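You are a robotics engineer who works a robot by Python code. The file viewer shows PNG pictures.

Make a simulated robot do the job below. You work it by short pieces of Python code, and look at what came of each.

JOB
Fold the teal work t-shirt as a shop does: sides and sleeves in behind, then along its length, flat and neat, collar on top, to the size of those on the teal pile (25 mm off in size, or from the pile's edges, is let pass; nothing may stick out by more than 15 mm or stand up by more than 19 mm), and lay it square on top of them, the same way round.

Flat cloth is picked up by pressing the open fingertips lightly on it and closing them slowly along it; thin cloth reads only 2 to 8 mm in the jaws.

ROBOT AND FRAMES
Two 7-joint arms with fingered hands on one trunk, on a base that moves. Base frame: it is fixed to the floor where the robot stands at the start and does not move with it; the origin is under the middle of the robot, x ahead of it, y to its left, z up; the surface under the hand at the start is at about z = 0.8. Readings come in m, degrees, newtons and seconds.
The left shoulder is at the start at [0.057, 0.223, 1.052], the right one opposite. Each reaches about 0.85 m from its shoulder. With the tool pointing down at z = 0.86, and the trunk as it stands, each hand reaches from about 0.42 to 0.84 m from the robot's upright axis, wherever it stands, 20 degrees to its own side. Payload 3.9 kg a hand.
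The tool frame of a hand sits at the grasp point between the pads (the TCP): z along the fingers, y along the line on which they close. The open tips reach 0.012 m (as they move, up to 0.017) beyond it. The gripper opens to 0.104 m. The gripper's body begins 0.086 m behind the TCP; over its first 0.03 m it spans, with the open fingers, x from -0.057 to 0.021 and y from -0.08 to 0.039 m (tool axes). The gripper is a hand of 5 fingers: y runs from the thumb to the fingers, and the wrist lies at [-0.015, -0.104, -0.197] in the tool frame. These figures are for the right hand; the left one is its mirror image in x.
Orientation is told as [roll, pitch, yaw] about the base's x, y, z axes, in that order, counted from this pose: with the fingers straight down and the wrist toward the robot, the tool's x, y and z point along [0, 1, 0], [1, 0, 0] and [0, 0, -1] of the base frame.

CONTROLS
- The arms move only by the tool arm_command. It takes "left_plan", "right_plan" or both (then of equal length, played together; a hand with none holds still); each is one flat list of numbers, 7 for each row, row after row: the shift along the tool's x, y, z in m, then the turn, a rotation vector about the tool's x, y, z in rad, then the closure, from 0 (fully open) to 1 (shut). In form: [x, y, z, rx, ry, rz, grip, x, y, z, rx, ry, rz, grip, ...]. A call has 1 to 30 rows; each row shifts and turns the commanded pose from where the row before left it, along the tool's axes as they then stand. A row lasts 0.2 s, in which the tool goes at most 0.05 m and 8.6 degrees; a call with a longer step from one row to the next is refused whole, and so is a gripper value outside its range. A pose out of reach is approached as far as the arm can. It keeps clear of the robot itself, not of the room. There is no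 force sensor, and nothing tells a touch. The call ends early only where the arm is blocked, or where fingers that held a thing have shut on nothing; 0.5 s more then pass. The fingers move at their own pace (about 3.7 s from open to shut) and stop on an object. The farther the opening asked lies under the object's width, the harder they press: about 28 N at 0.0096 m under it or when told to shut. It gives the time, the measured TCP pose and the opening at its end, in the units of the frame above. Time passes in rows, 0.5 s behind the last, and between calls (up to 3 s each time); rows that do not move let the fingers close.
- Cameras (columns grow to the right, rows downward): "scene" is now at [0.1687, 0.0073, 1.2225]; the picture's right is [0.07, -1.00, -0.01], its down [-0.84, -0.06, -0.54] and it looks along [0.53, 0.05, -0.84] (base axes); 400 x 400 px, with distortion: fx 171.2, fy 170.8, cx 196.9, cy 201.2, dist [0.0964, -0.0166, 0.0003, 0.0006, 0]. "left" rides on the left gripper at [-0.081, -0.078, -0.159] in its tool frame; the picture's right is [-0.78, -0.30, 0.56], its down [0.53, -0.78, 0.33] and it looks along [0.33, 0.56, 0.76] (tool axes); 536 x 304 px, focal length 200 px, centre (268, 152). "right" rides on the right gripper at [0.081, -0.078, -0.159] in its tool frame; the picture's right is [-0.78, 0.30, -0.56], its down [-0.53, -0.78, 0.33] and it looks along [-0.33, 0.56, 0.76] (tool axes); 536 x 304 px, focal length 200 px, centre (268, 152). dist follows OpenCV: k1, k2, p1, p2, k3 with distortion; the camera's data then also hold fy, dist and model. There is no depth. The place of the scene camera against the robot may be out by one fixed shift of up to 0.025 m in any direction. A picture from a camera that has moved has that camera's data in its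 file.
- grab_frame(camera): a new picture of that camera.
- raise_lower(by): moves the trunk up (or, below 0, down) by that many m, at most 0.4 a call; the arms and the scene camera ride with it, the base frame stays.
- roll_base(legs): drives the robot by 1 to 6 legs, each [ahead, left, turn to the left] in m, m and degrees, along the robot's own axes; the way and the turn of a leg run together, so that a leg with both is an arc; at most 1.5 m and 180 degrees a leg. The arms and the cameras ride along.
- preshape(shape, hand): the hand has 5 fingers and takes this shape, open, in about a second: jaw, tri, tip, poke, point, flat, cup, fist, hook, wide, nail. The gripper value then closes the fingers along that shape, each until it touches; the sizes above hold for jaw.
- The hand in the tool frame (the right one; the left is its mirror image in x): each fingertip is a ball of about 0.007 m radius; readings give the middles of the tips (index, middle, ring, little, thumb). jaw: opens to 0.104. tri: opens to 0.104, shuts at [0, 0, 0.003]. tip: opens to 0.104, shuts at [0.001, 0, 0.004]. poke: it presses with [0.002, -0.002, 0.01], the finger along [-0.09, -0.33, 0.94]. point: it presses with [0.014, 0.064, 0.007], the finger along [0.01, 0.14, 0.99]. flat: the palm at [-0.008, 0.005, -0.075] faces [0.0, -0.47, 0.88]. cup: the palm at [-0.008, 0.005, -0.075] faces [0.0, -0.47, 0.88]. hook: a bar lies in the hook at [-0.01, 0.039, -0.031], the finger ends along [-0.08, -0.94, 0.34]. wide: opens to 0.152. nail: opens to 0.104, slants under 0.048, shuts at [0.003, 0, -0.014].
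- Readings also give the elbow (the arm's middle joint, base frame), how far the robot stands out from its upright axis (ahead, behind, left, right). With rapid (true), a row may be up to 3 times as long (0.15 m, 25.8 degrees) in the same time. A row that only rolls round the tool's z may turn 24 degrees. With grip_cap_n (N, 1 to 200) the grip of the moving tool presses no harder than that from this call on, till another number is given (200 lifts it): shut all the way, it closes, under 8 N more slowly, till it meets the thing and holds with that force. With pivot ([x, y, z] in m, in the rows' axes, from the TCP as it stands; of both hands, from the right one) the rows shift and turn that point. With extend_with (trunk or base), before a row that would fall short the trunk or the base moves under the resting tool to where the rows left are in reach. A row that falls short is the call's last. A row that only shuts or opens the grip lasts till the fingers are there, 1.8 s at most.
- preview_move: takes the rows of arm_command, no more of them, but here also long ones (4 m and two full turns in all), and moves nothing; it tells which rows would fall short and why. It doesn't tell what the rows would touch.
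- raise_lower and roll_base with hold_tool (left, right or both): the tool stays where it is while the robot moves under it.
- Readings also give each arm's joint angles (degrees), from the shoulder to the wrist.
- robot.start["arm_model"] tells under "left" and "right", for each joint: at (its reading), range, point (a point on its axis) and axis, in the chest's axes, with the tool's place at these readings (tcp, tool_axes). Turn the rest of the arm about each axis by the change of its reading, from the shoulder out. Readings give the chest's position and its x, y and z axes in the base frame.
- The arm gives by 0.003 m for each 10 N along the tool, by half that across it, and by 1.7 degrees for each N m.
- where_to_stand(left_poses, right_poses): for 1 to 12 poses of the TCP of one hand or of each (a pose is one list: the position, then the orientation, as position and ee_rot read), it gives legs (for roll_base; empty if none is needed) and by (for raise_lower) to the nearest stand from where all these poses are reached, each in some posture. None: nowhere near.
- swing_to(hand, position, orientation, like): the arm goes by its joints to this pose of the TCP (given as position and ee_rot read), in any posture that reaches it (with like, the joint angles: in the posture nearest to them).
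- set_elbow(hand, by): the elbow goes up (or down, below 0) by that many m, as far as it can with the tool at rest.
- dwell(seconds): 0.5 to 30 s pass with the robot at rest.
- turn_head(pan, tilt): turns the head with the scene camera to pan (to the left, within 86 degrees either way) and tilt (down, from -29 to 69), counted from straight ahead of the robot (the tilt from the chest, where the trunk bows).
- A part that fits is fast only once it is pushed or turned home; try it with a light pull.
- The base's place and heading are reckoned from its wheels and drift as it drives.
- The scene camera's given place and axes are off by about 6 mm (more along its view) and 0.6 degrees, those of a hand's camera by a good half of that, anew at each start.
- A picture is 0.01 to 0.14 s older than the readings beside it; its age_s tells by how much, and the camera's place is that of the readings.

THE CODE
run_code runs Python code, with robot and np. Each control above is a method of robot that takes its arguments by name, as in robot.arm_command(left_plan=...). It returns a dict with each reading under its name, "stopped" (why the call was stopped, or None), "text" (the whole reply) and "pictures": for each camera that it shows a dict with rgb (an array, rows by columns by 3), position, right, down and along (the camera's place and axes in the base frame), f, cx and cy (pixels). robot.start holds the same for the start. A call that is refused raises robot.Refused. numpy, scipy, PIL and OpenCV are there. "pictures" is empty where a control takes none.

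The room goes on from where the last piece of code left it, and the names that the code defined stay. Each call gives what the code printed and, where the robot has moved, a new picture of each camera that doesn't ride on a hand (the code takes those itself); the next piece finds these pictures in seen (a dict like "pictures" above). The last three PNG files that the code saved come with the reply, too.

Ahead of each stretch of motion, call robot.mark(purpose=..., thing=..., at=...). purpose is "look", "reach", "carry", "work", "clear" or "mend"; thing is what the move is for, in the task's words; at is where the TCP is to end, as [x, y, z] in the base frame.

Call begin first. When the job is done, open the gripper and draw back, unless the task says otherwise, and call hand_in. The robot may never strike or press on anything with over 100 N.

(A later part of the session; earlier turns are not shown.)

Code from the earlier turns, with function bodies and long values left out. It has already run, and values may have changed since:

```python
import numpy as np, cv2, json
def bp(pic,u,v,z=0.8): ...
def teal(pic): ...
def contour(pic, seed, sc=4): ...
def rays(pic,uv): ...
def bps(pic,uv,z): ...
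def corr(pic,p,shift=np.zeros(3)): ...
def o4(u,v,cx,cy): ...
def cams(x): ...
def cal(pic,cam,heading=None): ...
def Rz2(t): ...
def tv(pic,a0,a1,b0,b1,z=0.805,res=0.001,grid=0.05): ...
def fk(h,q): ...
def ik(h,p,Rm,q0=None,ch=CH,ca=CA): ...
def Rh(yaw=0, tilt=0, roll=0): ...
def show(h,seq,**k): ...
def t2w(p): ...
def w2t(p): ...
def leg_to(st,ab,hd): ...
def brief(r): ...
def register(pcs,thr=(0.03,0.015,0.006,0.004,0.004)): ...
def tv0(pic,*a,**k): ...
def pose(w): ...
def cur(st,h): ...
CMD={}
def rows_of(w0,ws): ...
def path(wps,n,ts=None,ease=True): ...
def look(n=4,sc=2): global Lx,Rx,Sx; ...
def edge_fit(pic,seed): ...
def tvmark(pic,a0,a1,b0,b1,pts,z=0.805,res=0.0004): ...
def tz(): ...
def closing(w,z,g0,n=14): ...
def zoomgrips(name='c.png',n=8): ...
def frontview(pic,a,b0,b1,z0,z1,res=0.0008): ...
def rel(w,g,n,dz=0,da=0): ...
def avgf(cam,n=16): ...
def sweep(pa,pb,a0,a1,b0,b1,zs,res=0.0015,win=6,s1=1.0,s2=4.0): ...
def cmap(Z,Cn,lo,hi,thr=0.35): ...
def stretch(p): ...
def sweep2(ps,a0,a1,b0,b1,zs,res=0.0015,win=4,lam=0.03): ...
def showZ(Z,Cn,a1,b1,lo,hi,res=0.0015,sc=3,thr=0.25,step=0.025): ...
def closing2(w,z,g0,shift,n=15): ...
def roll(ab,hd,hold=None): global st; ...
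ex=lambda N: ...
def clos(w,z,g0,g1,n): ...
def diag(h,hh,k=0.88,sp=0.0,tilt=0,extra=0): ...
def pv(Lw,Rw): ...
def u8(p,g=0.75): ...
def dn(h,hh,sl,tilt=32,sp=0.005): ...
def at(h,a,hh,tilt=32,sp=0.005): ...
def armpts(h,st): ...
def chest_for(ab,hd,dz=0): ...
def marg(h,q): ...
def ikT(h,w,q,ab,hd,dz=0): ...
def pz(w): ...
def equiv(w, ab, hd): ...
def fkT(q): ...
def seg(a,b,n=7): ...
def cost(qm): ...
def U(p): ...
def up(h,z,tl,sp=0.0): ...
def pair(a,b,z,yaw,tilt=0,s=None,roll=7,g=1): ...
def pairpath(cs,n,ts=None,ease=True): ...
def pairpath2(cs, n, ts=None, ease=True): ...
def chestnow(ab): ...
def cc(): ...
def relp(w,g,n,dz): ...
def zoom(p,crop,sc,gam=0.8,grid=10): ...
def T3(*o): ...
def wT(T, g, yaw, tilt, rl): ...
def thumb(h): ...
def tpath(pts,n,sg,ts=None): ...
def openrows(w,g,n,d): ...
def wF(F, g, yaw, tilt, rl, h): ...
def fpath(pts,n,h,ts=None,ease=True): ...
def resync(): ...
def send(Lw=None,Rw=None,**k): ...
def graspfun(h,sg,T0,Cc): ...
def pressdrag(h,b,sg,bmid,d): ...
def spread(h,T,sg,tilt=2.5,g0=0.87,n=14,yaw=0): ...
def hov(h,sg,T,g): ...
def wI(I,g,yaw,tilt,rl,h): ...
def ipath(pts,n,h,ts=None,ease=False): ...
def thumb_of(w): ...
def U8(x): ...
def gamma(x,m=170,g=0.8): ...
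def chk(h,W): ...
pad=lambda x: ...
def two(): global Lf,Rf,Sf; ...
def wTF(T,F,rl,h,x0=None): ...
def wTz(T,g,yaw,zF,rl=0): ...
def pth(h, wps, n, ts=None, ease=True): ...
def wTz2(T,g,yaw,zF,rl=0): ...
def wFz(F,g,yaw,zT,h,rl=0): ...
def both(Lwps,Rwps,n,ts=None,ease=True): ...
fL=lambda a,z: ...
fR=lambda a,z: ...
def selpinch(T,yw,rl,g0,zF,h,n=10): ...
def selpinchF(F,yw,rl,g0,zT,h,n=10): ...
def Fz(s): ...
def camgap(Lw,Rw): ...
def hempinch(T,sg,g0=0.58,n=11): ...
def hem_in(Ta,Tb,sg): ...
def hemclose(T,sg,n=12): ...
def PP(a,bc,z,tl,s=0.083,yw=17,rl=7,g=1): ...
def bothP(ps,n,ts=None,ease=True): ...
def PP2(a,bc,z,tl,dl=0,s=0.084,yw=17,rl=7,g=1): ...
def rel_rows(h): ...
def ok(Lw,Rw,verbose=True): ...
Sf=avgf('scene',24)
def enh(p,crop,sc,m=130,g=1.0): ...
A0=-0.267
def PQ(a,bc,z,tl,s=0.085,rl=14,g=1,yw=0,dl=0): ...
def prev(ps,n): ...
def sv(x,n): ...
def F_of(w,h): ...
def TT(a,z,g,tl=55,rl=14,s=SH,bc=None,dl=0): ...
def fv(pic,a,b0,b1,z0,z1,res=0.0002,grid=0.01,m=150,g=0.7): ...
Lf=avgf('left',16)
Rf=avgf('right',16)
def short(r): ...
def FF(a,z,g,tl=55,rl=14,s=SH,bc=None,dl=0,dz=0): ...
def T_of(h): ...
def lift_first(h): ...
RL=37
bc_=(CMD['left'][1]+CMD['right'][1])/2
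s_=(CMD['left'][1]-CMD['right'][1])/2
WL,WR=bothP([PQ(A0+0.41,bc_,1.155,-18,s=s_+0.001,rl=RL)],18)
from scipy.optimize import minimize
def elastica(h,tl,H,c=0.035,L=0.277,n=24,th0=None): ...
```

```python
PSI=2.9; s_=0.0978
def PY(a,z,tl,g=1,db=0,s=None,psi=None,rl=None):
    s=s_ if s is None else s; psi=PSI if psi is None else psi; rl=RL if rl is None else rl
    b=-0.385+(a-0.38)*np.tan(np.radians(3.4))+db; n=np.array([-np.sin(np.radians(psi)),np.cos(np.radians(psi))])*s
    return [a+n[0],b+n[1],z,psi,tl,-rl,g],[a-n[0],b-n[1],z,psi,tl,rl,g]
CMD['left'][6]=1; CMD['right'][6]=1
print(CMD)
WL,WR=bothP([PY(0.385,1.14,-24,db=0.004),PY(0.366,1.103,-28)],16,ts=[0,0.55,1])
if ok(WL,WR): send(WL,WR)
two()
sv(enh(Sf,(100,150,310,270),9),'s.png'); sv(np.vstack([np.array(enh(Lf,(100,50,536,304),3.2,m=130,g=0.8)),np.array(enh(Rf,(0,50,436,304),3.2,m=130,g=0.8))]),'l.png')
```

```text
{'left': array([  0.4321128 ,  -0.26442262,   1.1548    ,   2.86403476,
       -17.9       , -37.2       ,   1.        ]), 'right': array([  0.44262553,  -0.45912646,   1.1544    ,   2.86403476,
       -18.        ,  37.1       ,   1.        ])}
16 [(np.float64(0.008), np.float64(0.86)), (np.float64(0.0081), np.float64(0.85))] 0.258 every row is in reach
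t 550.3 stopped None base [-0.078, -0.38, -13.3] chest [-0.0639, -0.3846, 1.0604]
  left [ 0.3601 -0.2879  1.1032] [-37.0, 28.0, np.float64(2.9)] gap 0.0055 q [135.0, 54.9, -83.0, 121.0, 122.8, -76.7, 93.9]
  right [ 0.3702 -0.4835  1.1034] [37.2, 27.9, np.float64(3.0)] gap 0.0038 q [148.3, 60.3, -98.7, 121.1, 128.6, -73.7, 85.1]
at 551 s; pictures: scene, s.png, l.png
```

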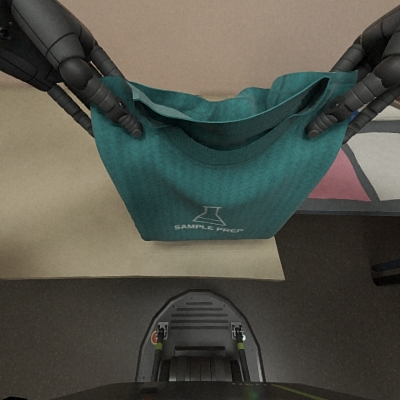

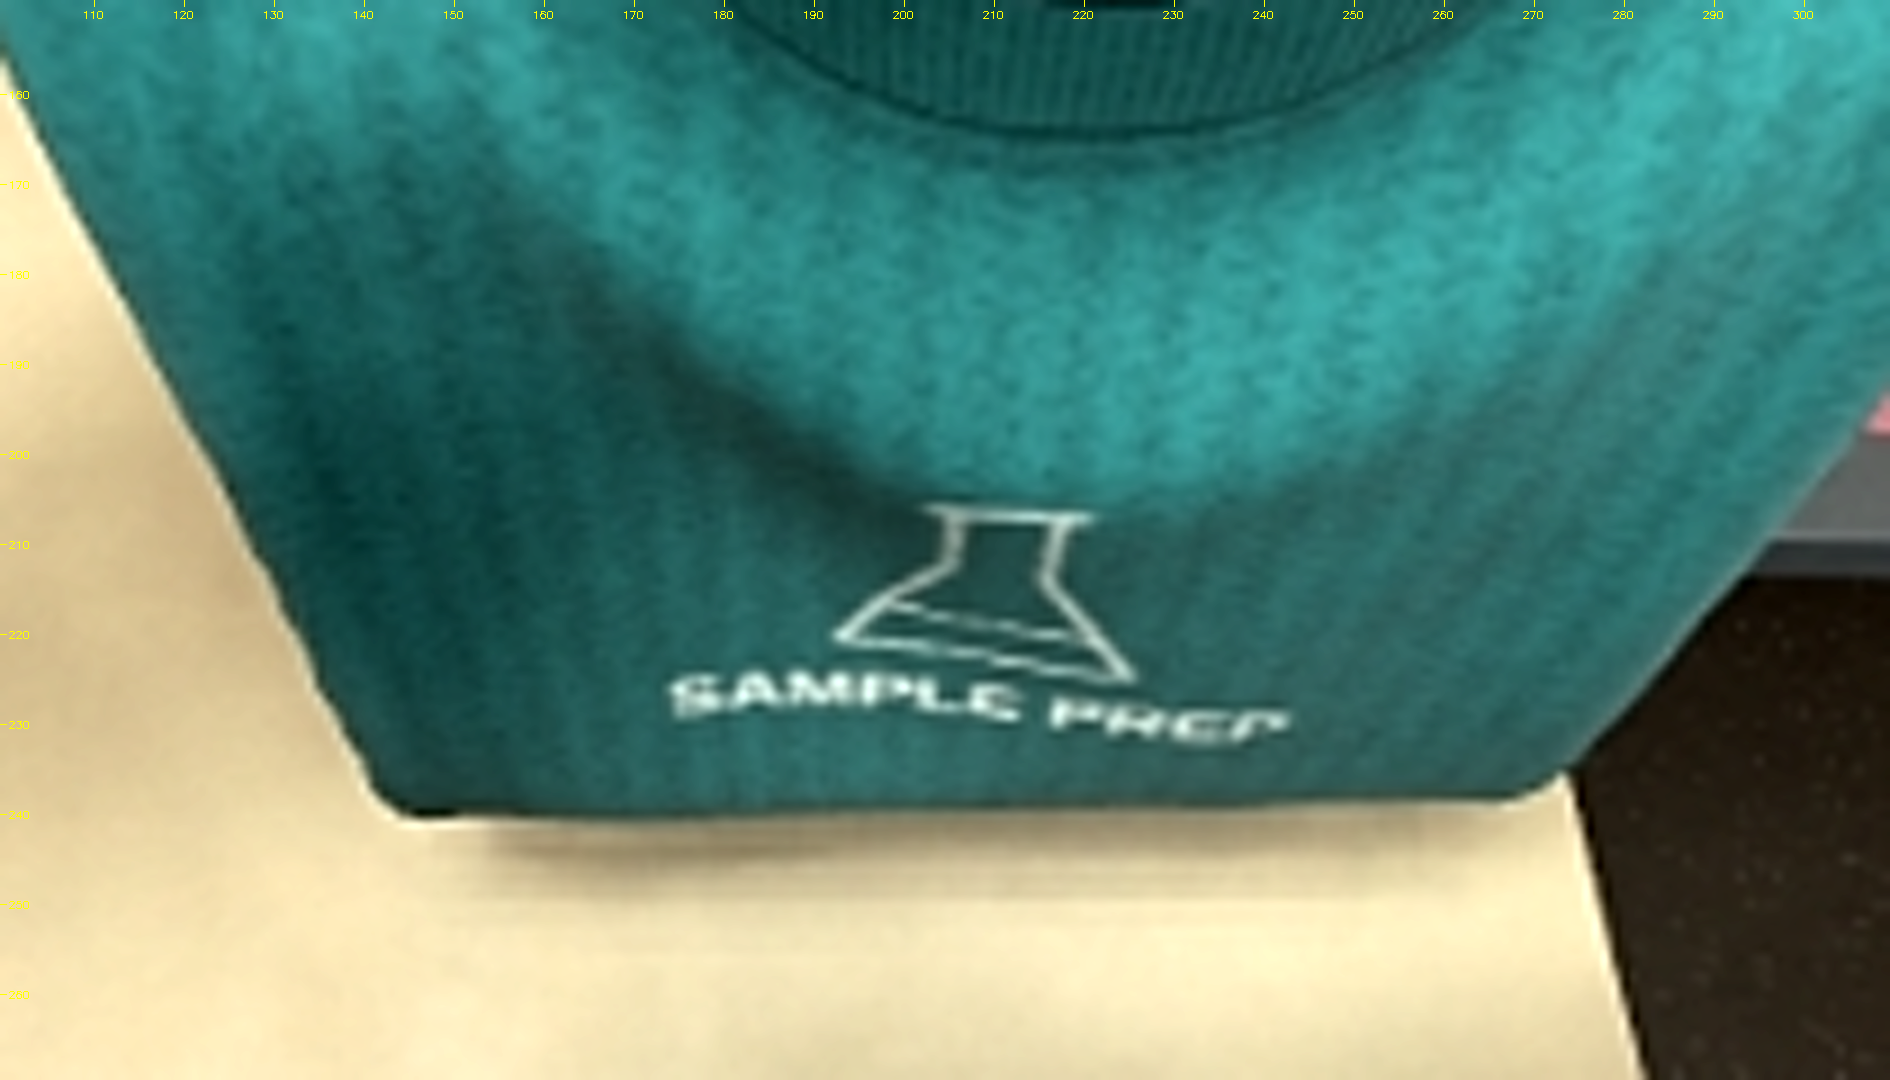

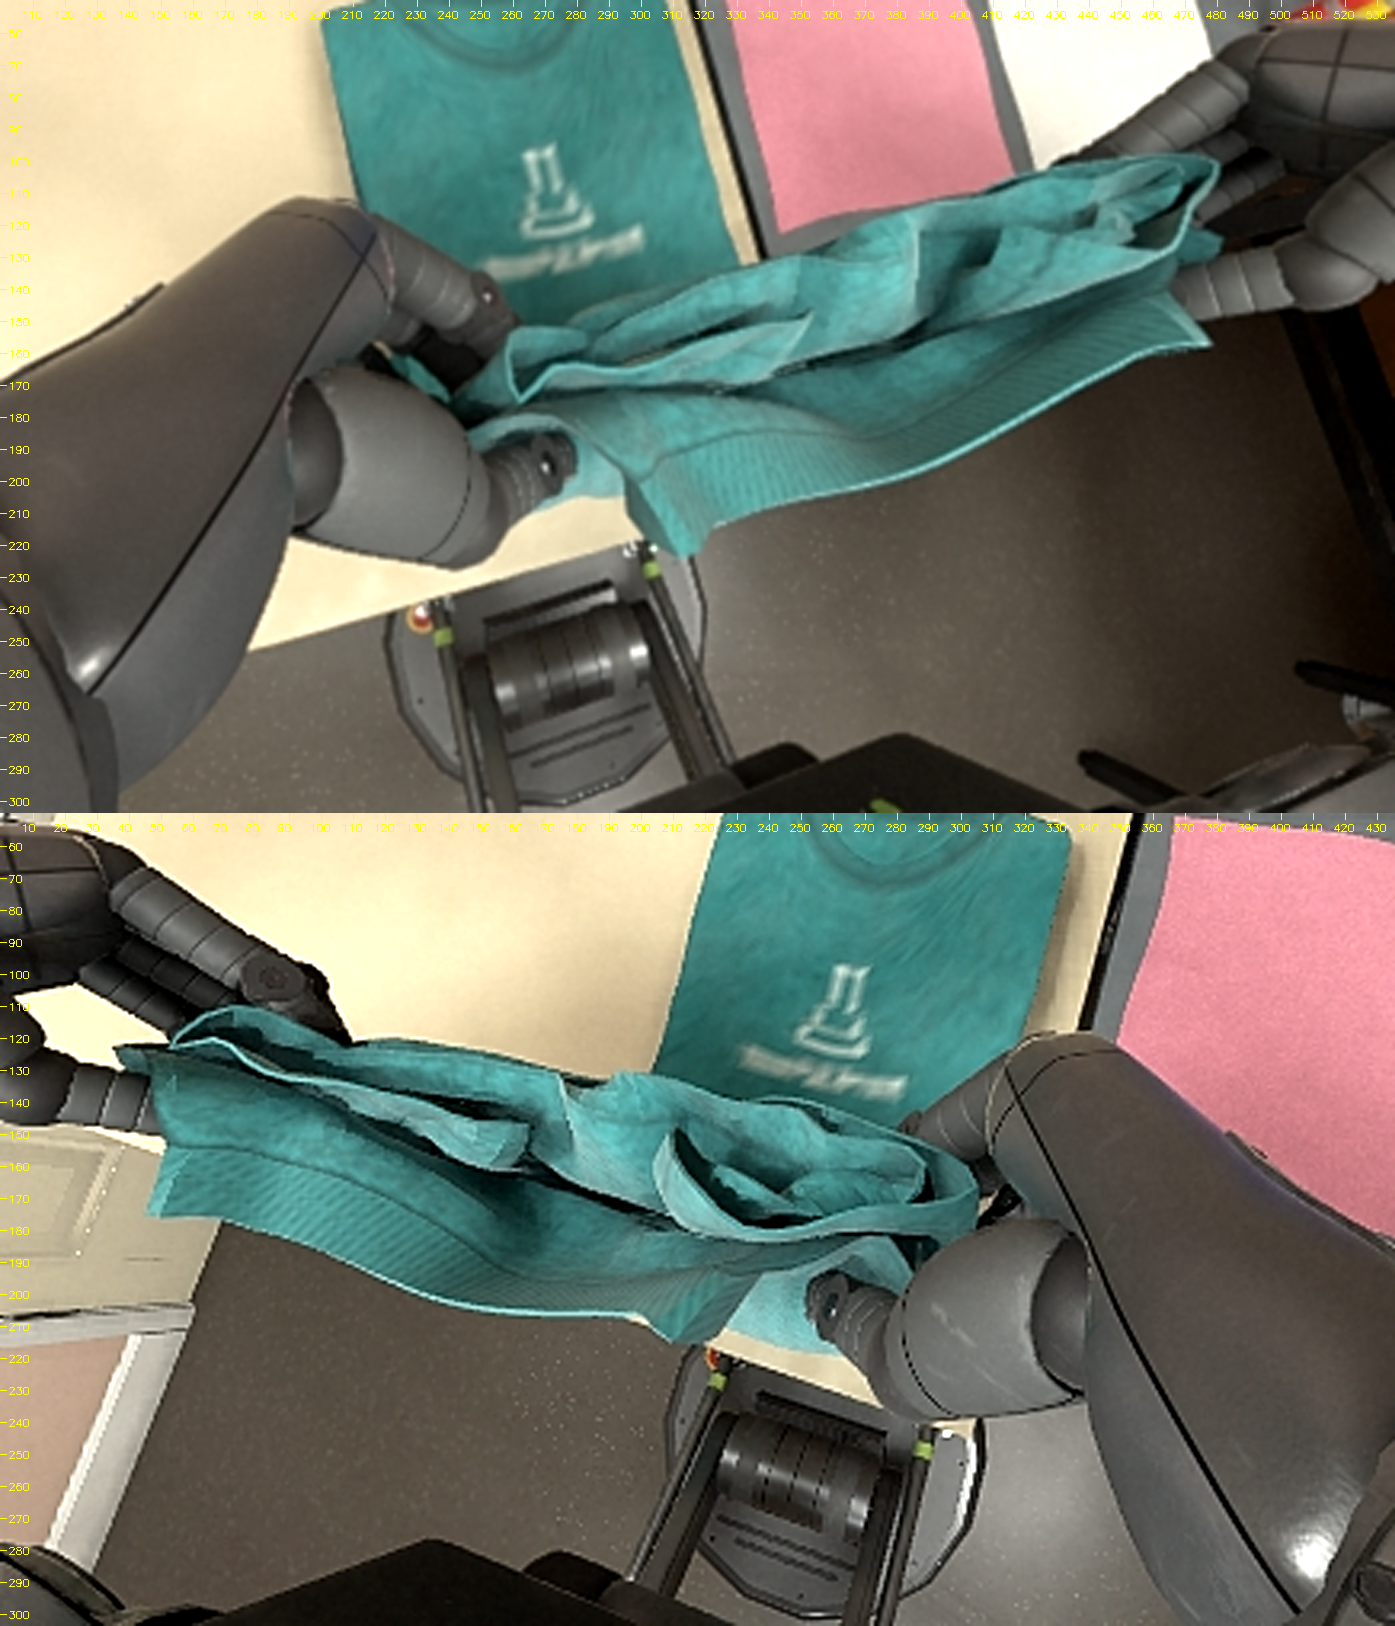

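```python
for z in(0.83,0.85,0.87,0.89):
    l=w2t(bp(Sf,141.5,238,z)); r=w2t(bp(Sf,273,235.5,z)); m=w2t(bp(Sf,207,239.5,z)); print(z,l.round(3),r.round(3),m.round(3),'width',round(l[1]-r[1],3))
WL,WR=bothP([PY(0.405,1.096,-30),PY(0.452,1.088,-33)],12,ts=[0,0.47,1])
if ok(WL,WR): send(WL,WR)
two()
sv(enh(Sf,(100,130,310,270),9),'s.png'); sv(np.vstack([np.array(enh(Lf,(100,50,536,304),3.2,m=130,g=0.8)),np.array(enh(Rf,(0,50,436,304),3.2,m=130,g=0.8))]),'l.png')
```

```text
0.83 [ 0.331 -0.23   0.83 ] [ 0.353 -0.542  0.83 ] [ 0.334 -0.386  0.83 ] width 0.313
0.85 [ 0.324 -0.237  0.85 ] [ 0.345 -0.534  0.85 ] [ 0.327 -0.385  0.85 ] width 0.297
0.87 [ 0.317 -0.244  0.87 ] [ 0.337 -0.525  0.87 ] [ 0.32  -0.384  0.87 ] width 0.281
0.89 [ 0.31  -0.251  0.89 ] [ 0.329 -0.516  0.89 ] [ 0.313 -0.383  0.89 ] width 0.265
12 [(np.float64(0.0097), np.float64(0.57)), (np.float64(0.0097), np.float64(0.57))] 0.258 every row is in reach
t 553.5 stopped None base [-0.078, -0.38, -13.3] chest [-0.0628, -0.3849, 1.0602]
  left [ 0.4469 -0.283   1.0878] [-36.9, 33.0, np.float64(2.9)] gap 0.0055 q [129.7, 47.8, -89.1, 104.0, 122.2, -77.4, 82.1]
  right [ 0.4562 -0.478   1.0877] [36.8, 33.0, np.float64(2.8)] gap 0.0034 q [139.8, 51.6, -102.3, 104.2, 128.5, -74.2, 74.8]
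at 554 s; pictures: scene, s.png, l.png
```

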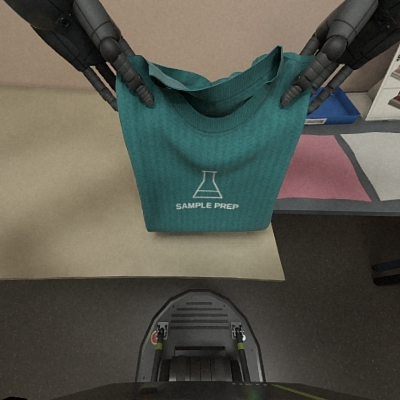

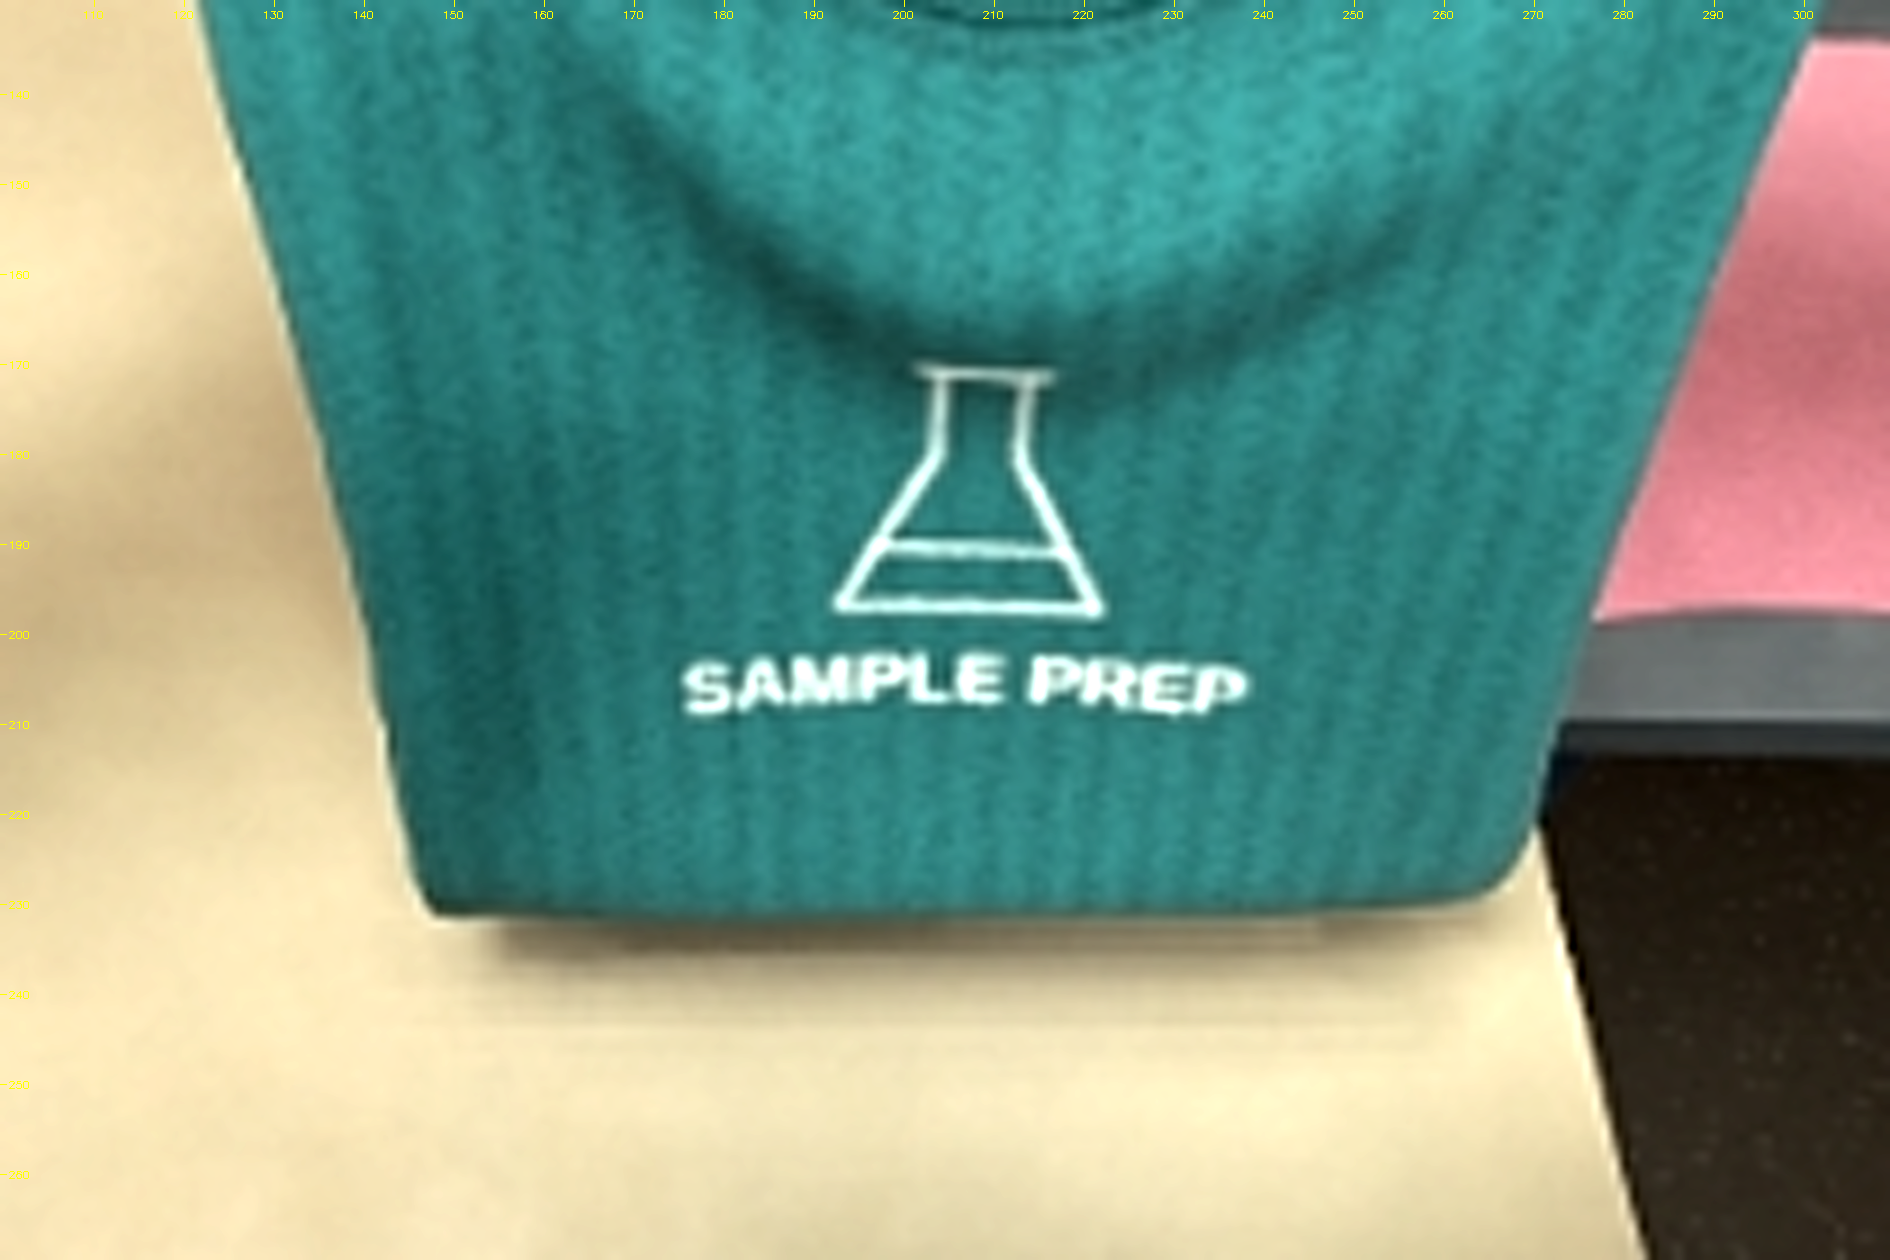

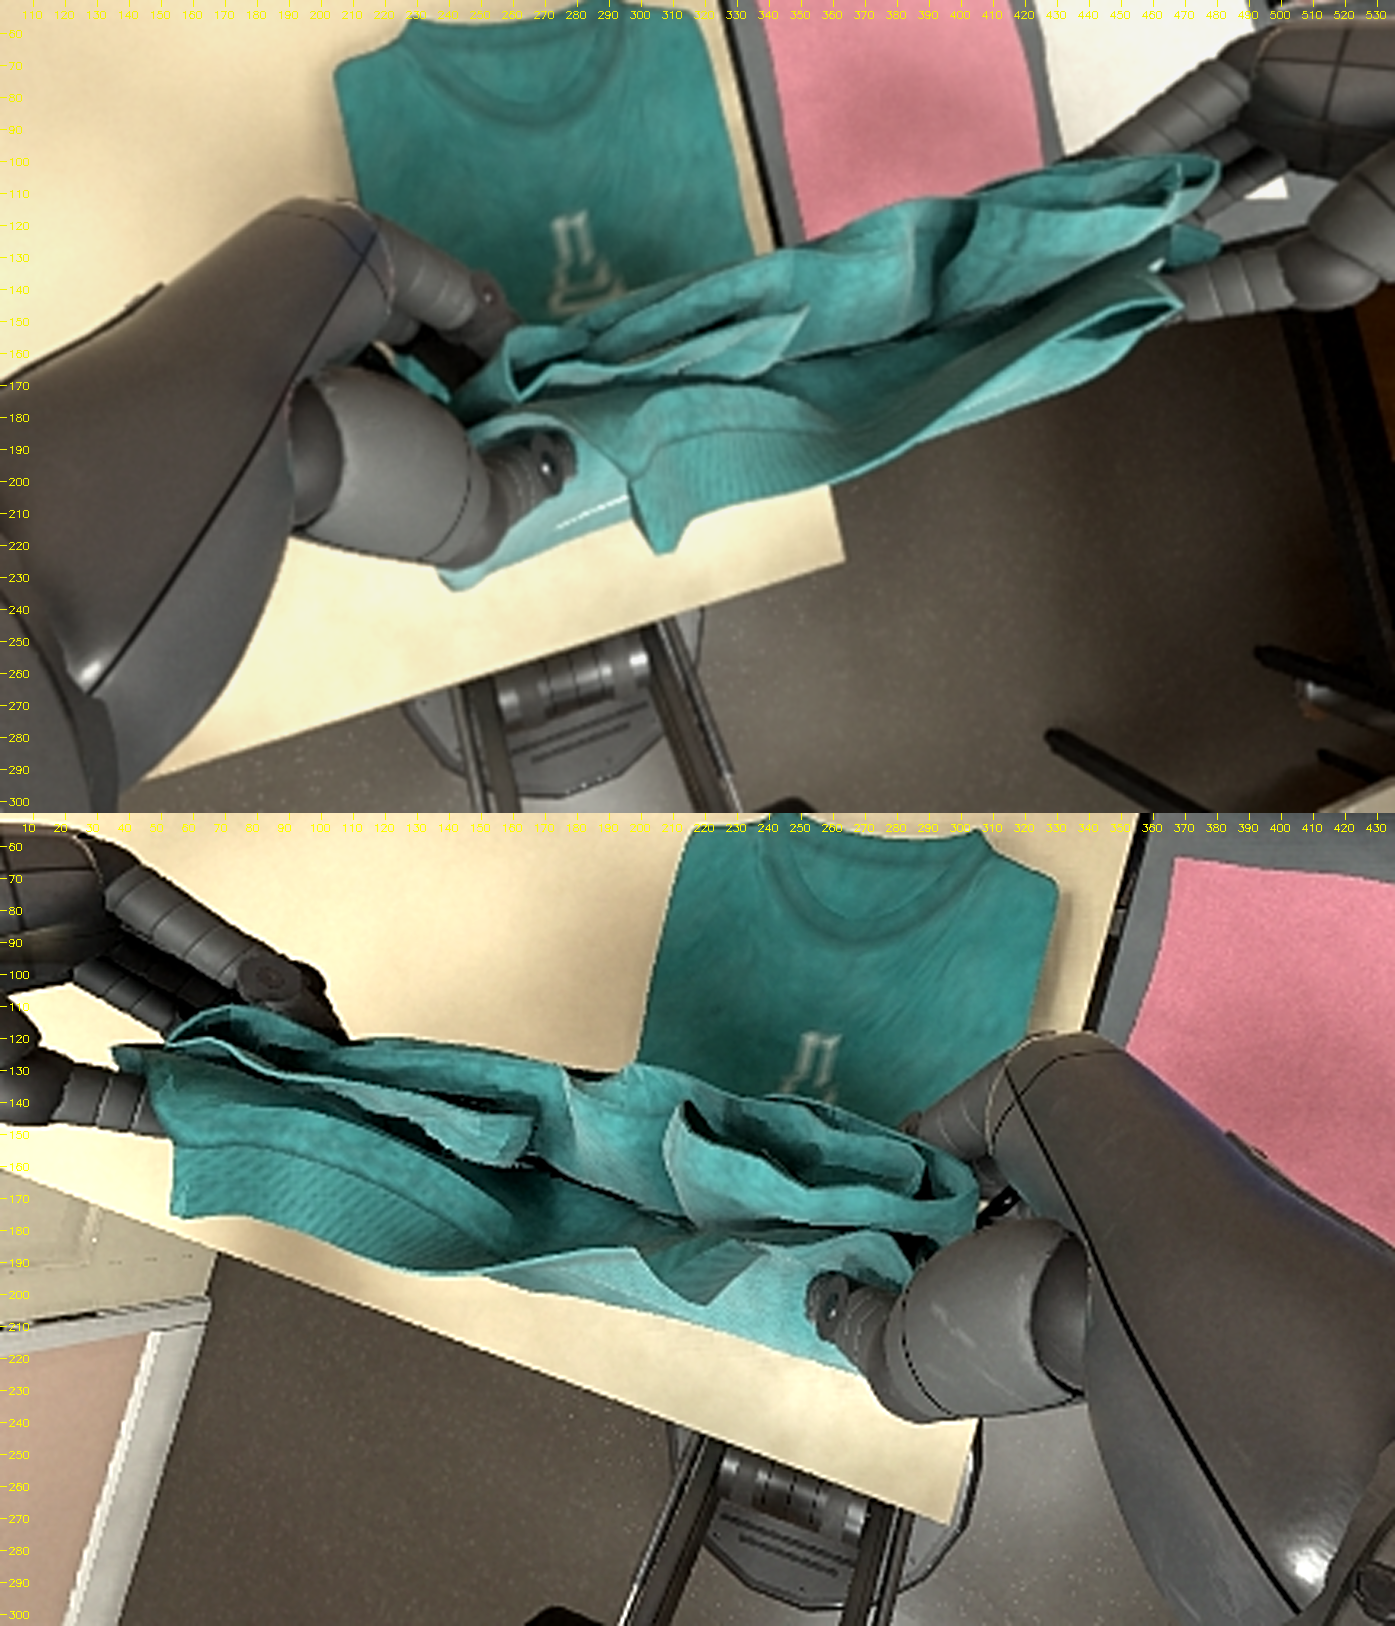

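```python
def foldpos(pts,zs_=(0.835,0.85)):
    for z in zs_: print(z,[w2t(bp(Sf,u,v,z))[:2].round(3).tolist() for u,v in pts])
foldpos([(146,229),(207,231.5),(268,226)])
WL,WR=bothP([PY(0.478,1.077,-36),PY(0.502,1.058,-39)],9,ts=[0,0.5,1])
if ok(WL,WR): send(WL,WR)
two()
sv(enh(Sf,(100,130,310,270),9),'s.png'); sv(np.vstack([np.array(enh(Lf,(100,50,536,304),3.2,m=130,g=0.8)),np.array(enh(Rf,(0,50,436,304),3.2,m=130,g=0.8))]),'l.png')
```

```text
0.835 [[0.352, -0.237], [0.353, -0.385], [0.375, -0.533]]
0.85 [[0.346, -0.242], [0.347, -0.384], [0.368, -0.526]]
9 [(np.float64(0.0085), np.float64(0.88)), (np.float64(0.0085), np.float64(0.88))] 0.258 every row is in reach
t 556.6 stopped None base [-0.078, -0.38, -13.3] chest [-0.0623, -0.385, 1.06]
  left [ 0.4975 -0.2798  1.0574] [-36.9, 38.9, np.float64(3.1)] gap 0.0055 q [123.2, 42.5, -90.6, 91.9, 122.8, -79.4, 75.6]
  right [ 0.507  -0.475   1.0582] [37.1, 38.8, np.float64(3.2)] gap 0.0036 q [132.8, 45.4, -104.3, 91.9, 130.7, -75.7, 67.8]
at 557 s; pictures: scene, s.png, l.png
```

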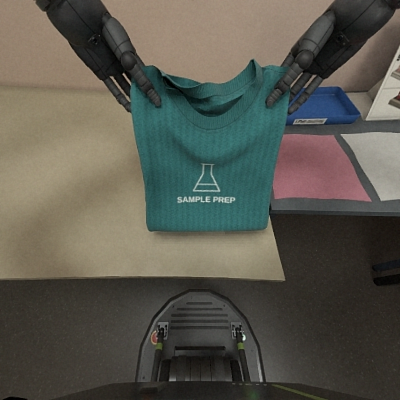

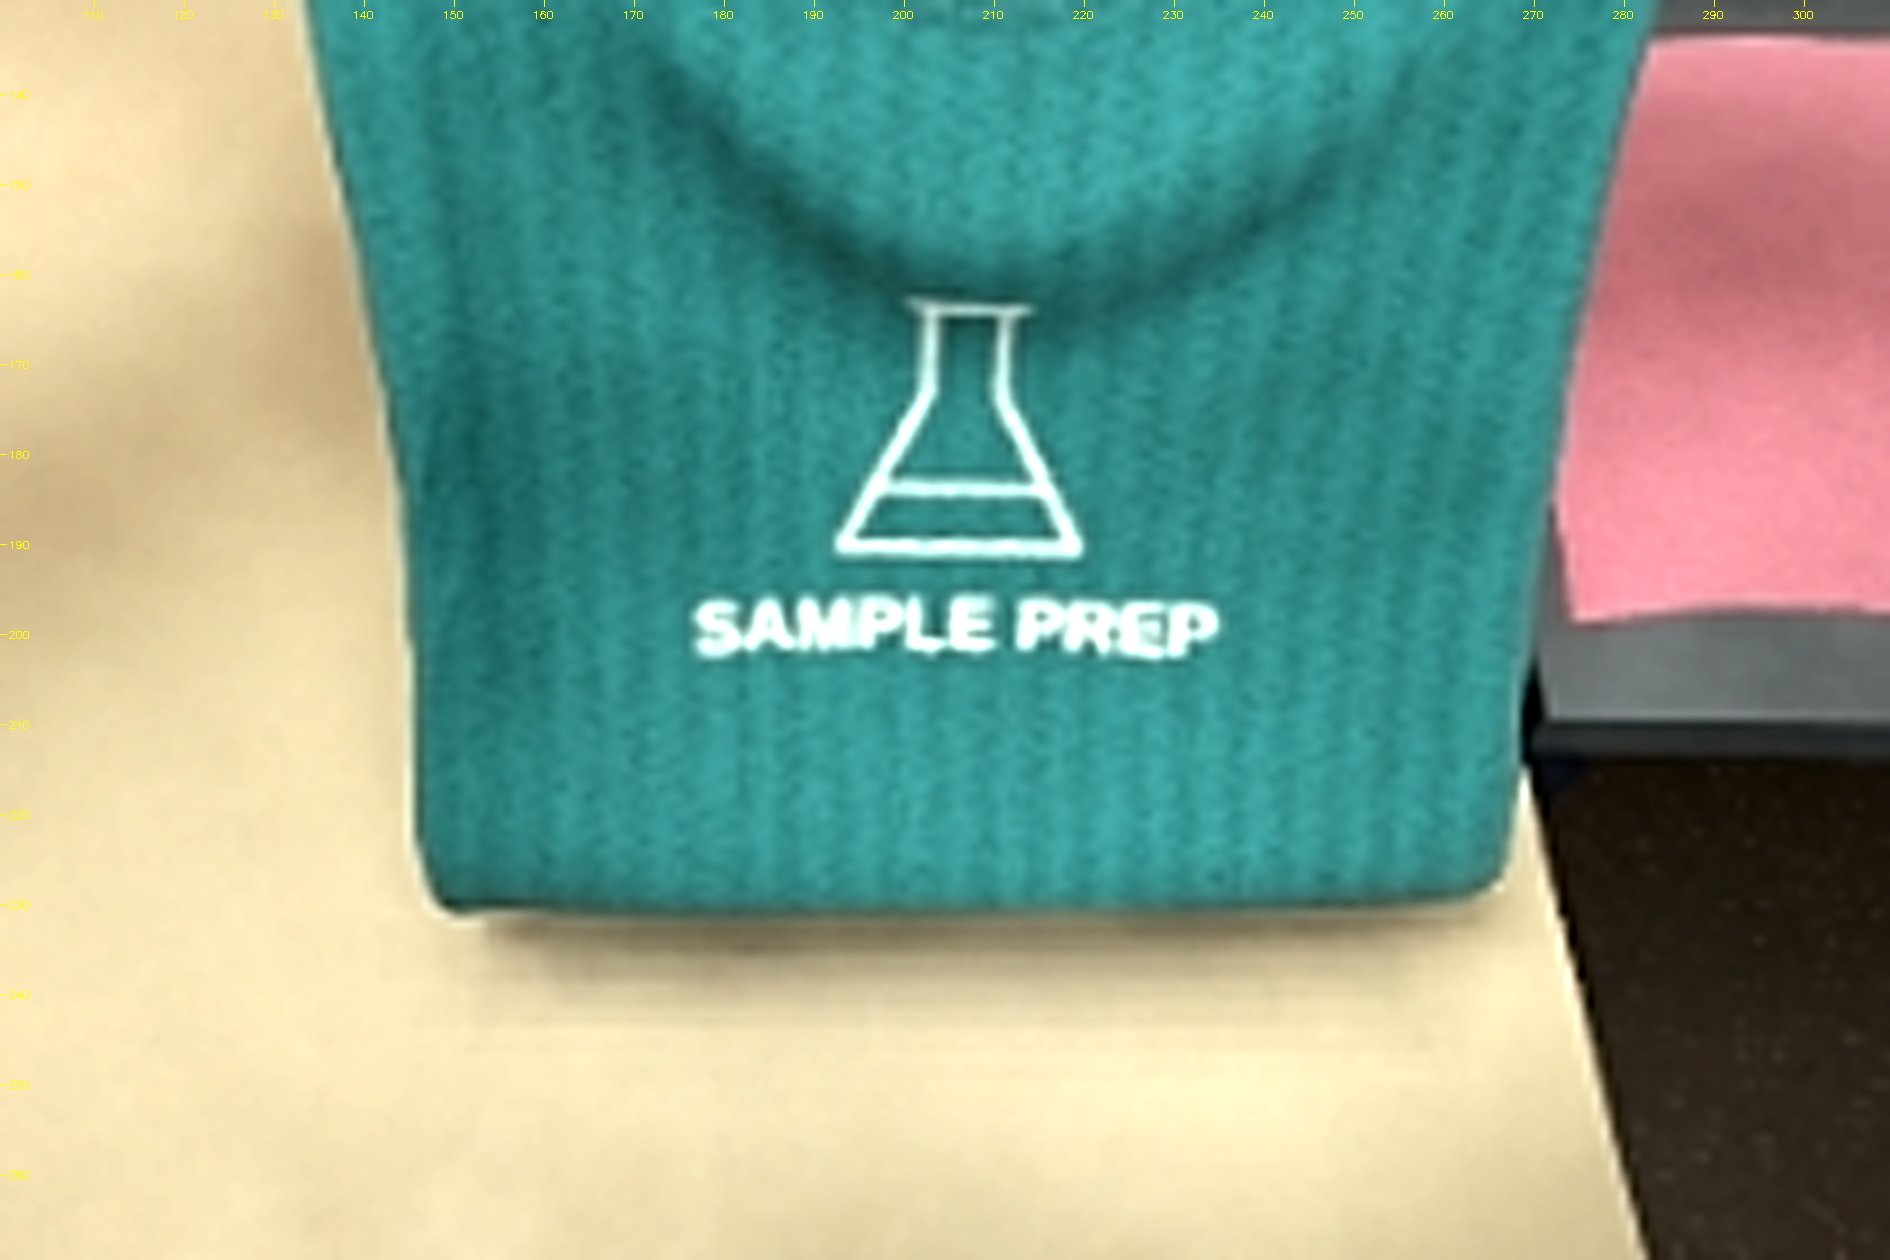

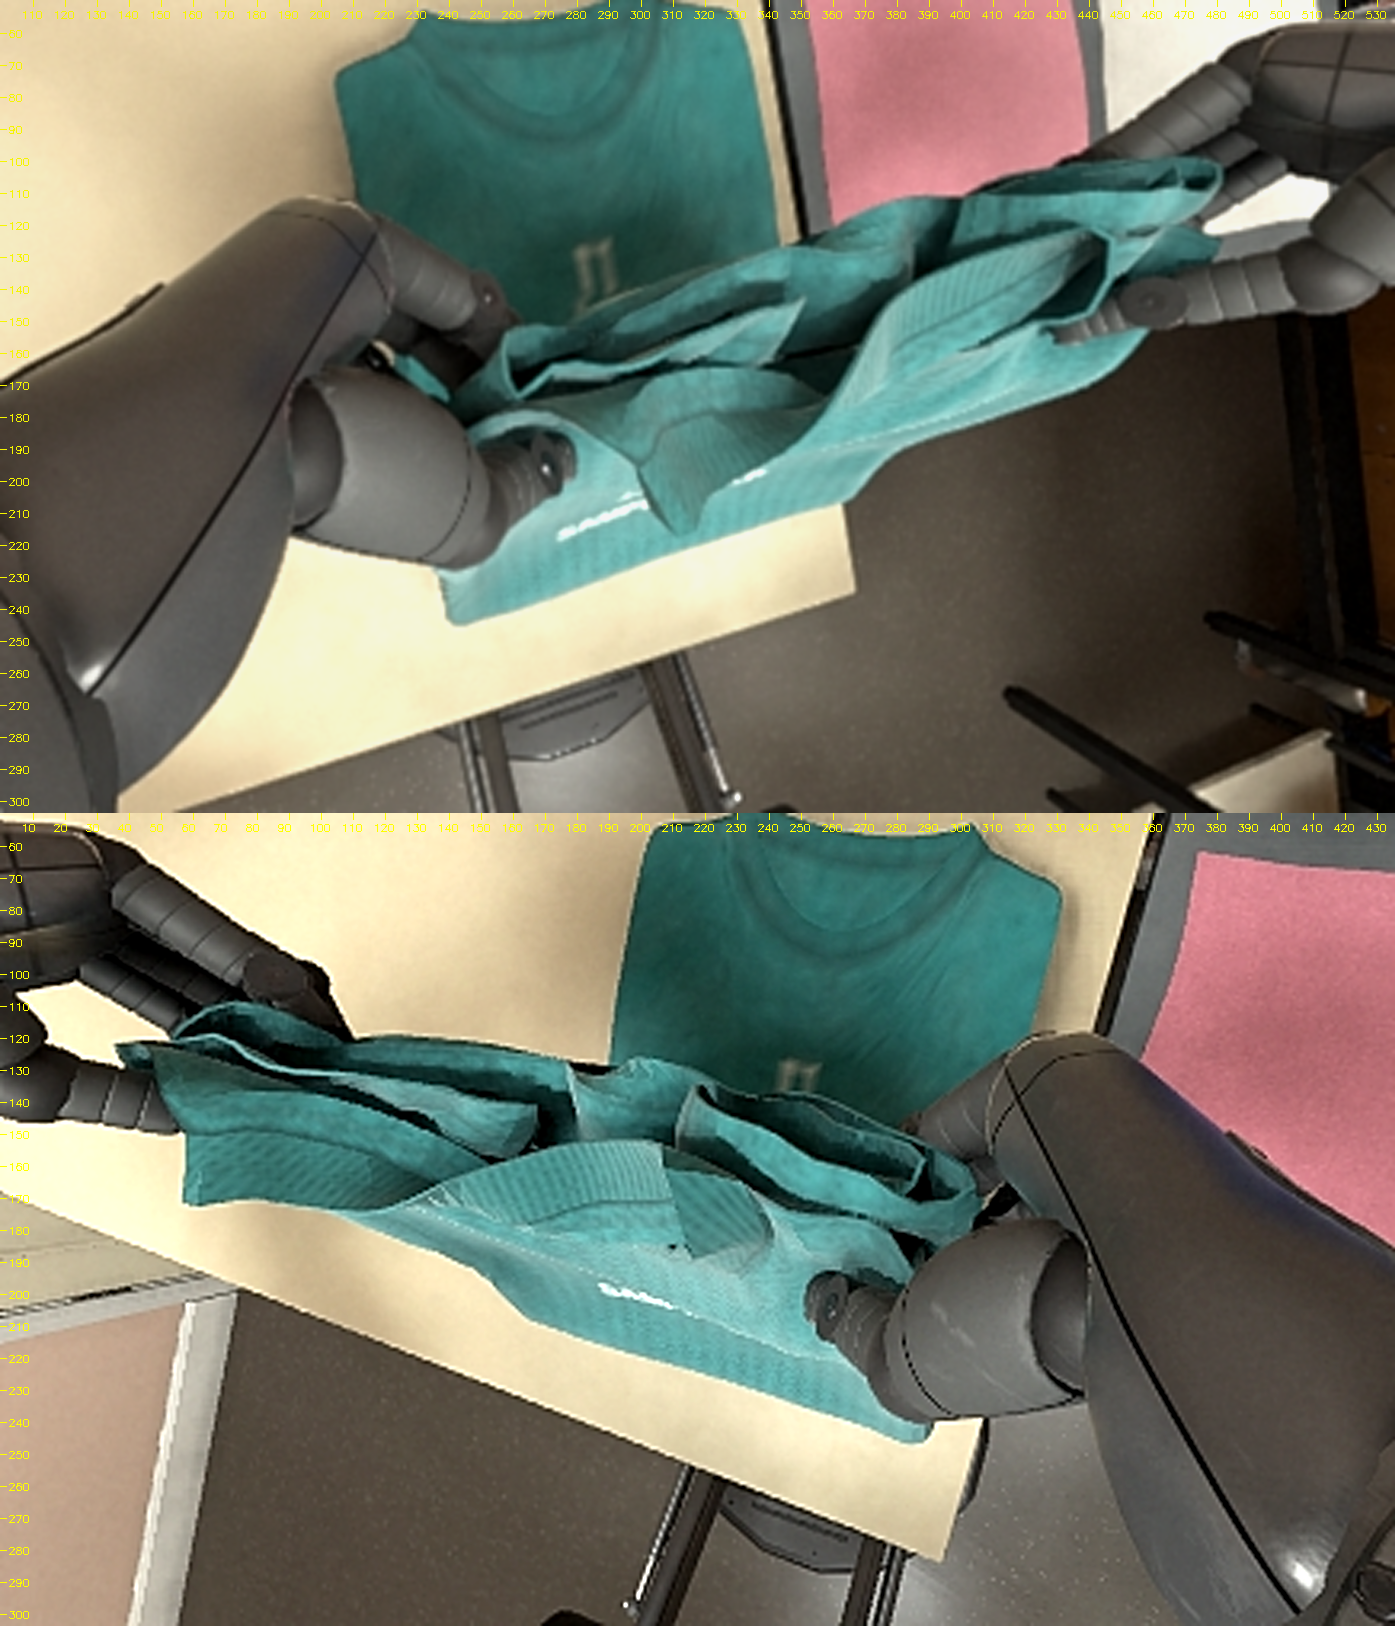

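```python
print('L',T3((Sf,147.5,229.5),(Lf,241.5,244),(Rf,265.5,208.5)))
print('R',T3((Sf,265.5,228),(Rf,289,245.5),(Lf,366,205)))
sv(np.hstack([tv(p,0.30,0.50,-0.58,-0.20,z=0.845,res=0.0006,grid=0.025) for p in(Sf,Lf,Rf)]),'s.png')
```

```text
L (array([ 0.3621, -0.312 ,  0.8217]), [array([30.3, -0.8]), array([ 28.6, -20.9]), array([-63.3,  -1.9])])
R (array([ 0.3641, -0.5218,  0.8533]), [array([ 1.4, -0.9]), array([0.2, 1.3]), array([-2.3, -0.1])])
at 557 s; pictures: s.png
```

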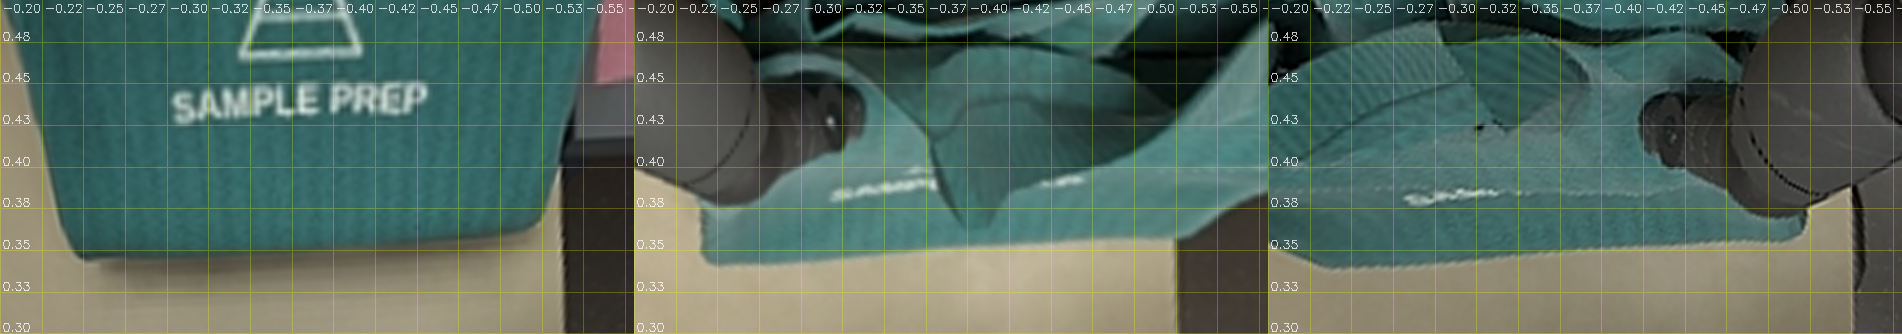

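```python
WL,WR=bothP([PY(0.524,1.058,-41,psi=2.4)],6)
if ok(WL,WR): send(WL,WR)
two()
sv(np.hstack([tv(p,0.30,0.50,-0.58,-0.20,z=0.845,res=0.0006,grid=0.025) for p in(Sf,Lf,Rf)]),'s.png')
sv(enh(Sf,(100,130,310,270),9),'l.png')
```

```text
6 [(np.float64(0.0049), np.float64(0.44)), (np.float64(0.0046), np.float64(0.44))] 0.258 every row is in reach
t 558.8 stopped None base [-0.078, -0.38, -13.3] chest [-0.0619, -0.3852, 1.06]
  left [ 0.5202 -0.2793  1.0579] [-37.0, 41.1, np.float64(2.5)] gap 0.0055 q [121.6, 38.8, -90.2, 84.1, 123.9, -82.4, 71.9]
  right [ 0.5283 -0.4738  1.0578] [37.2, 40.9, np.float64(2.9)] gap 0.0036 q [130.6, 42.3, -103.8, 85.2, 131.8, -78.2, 65.7]
at 561 s; pictures: scene, s.png, l.png
```

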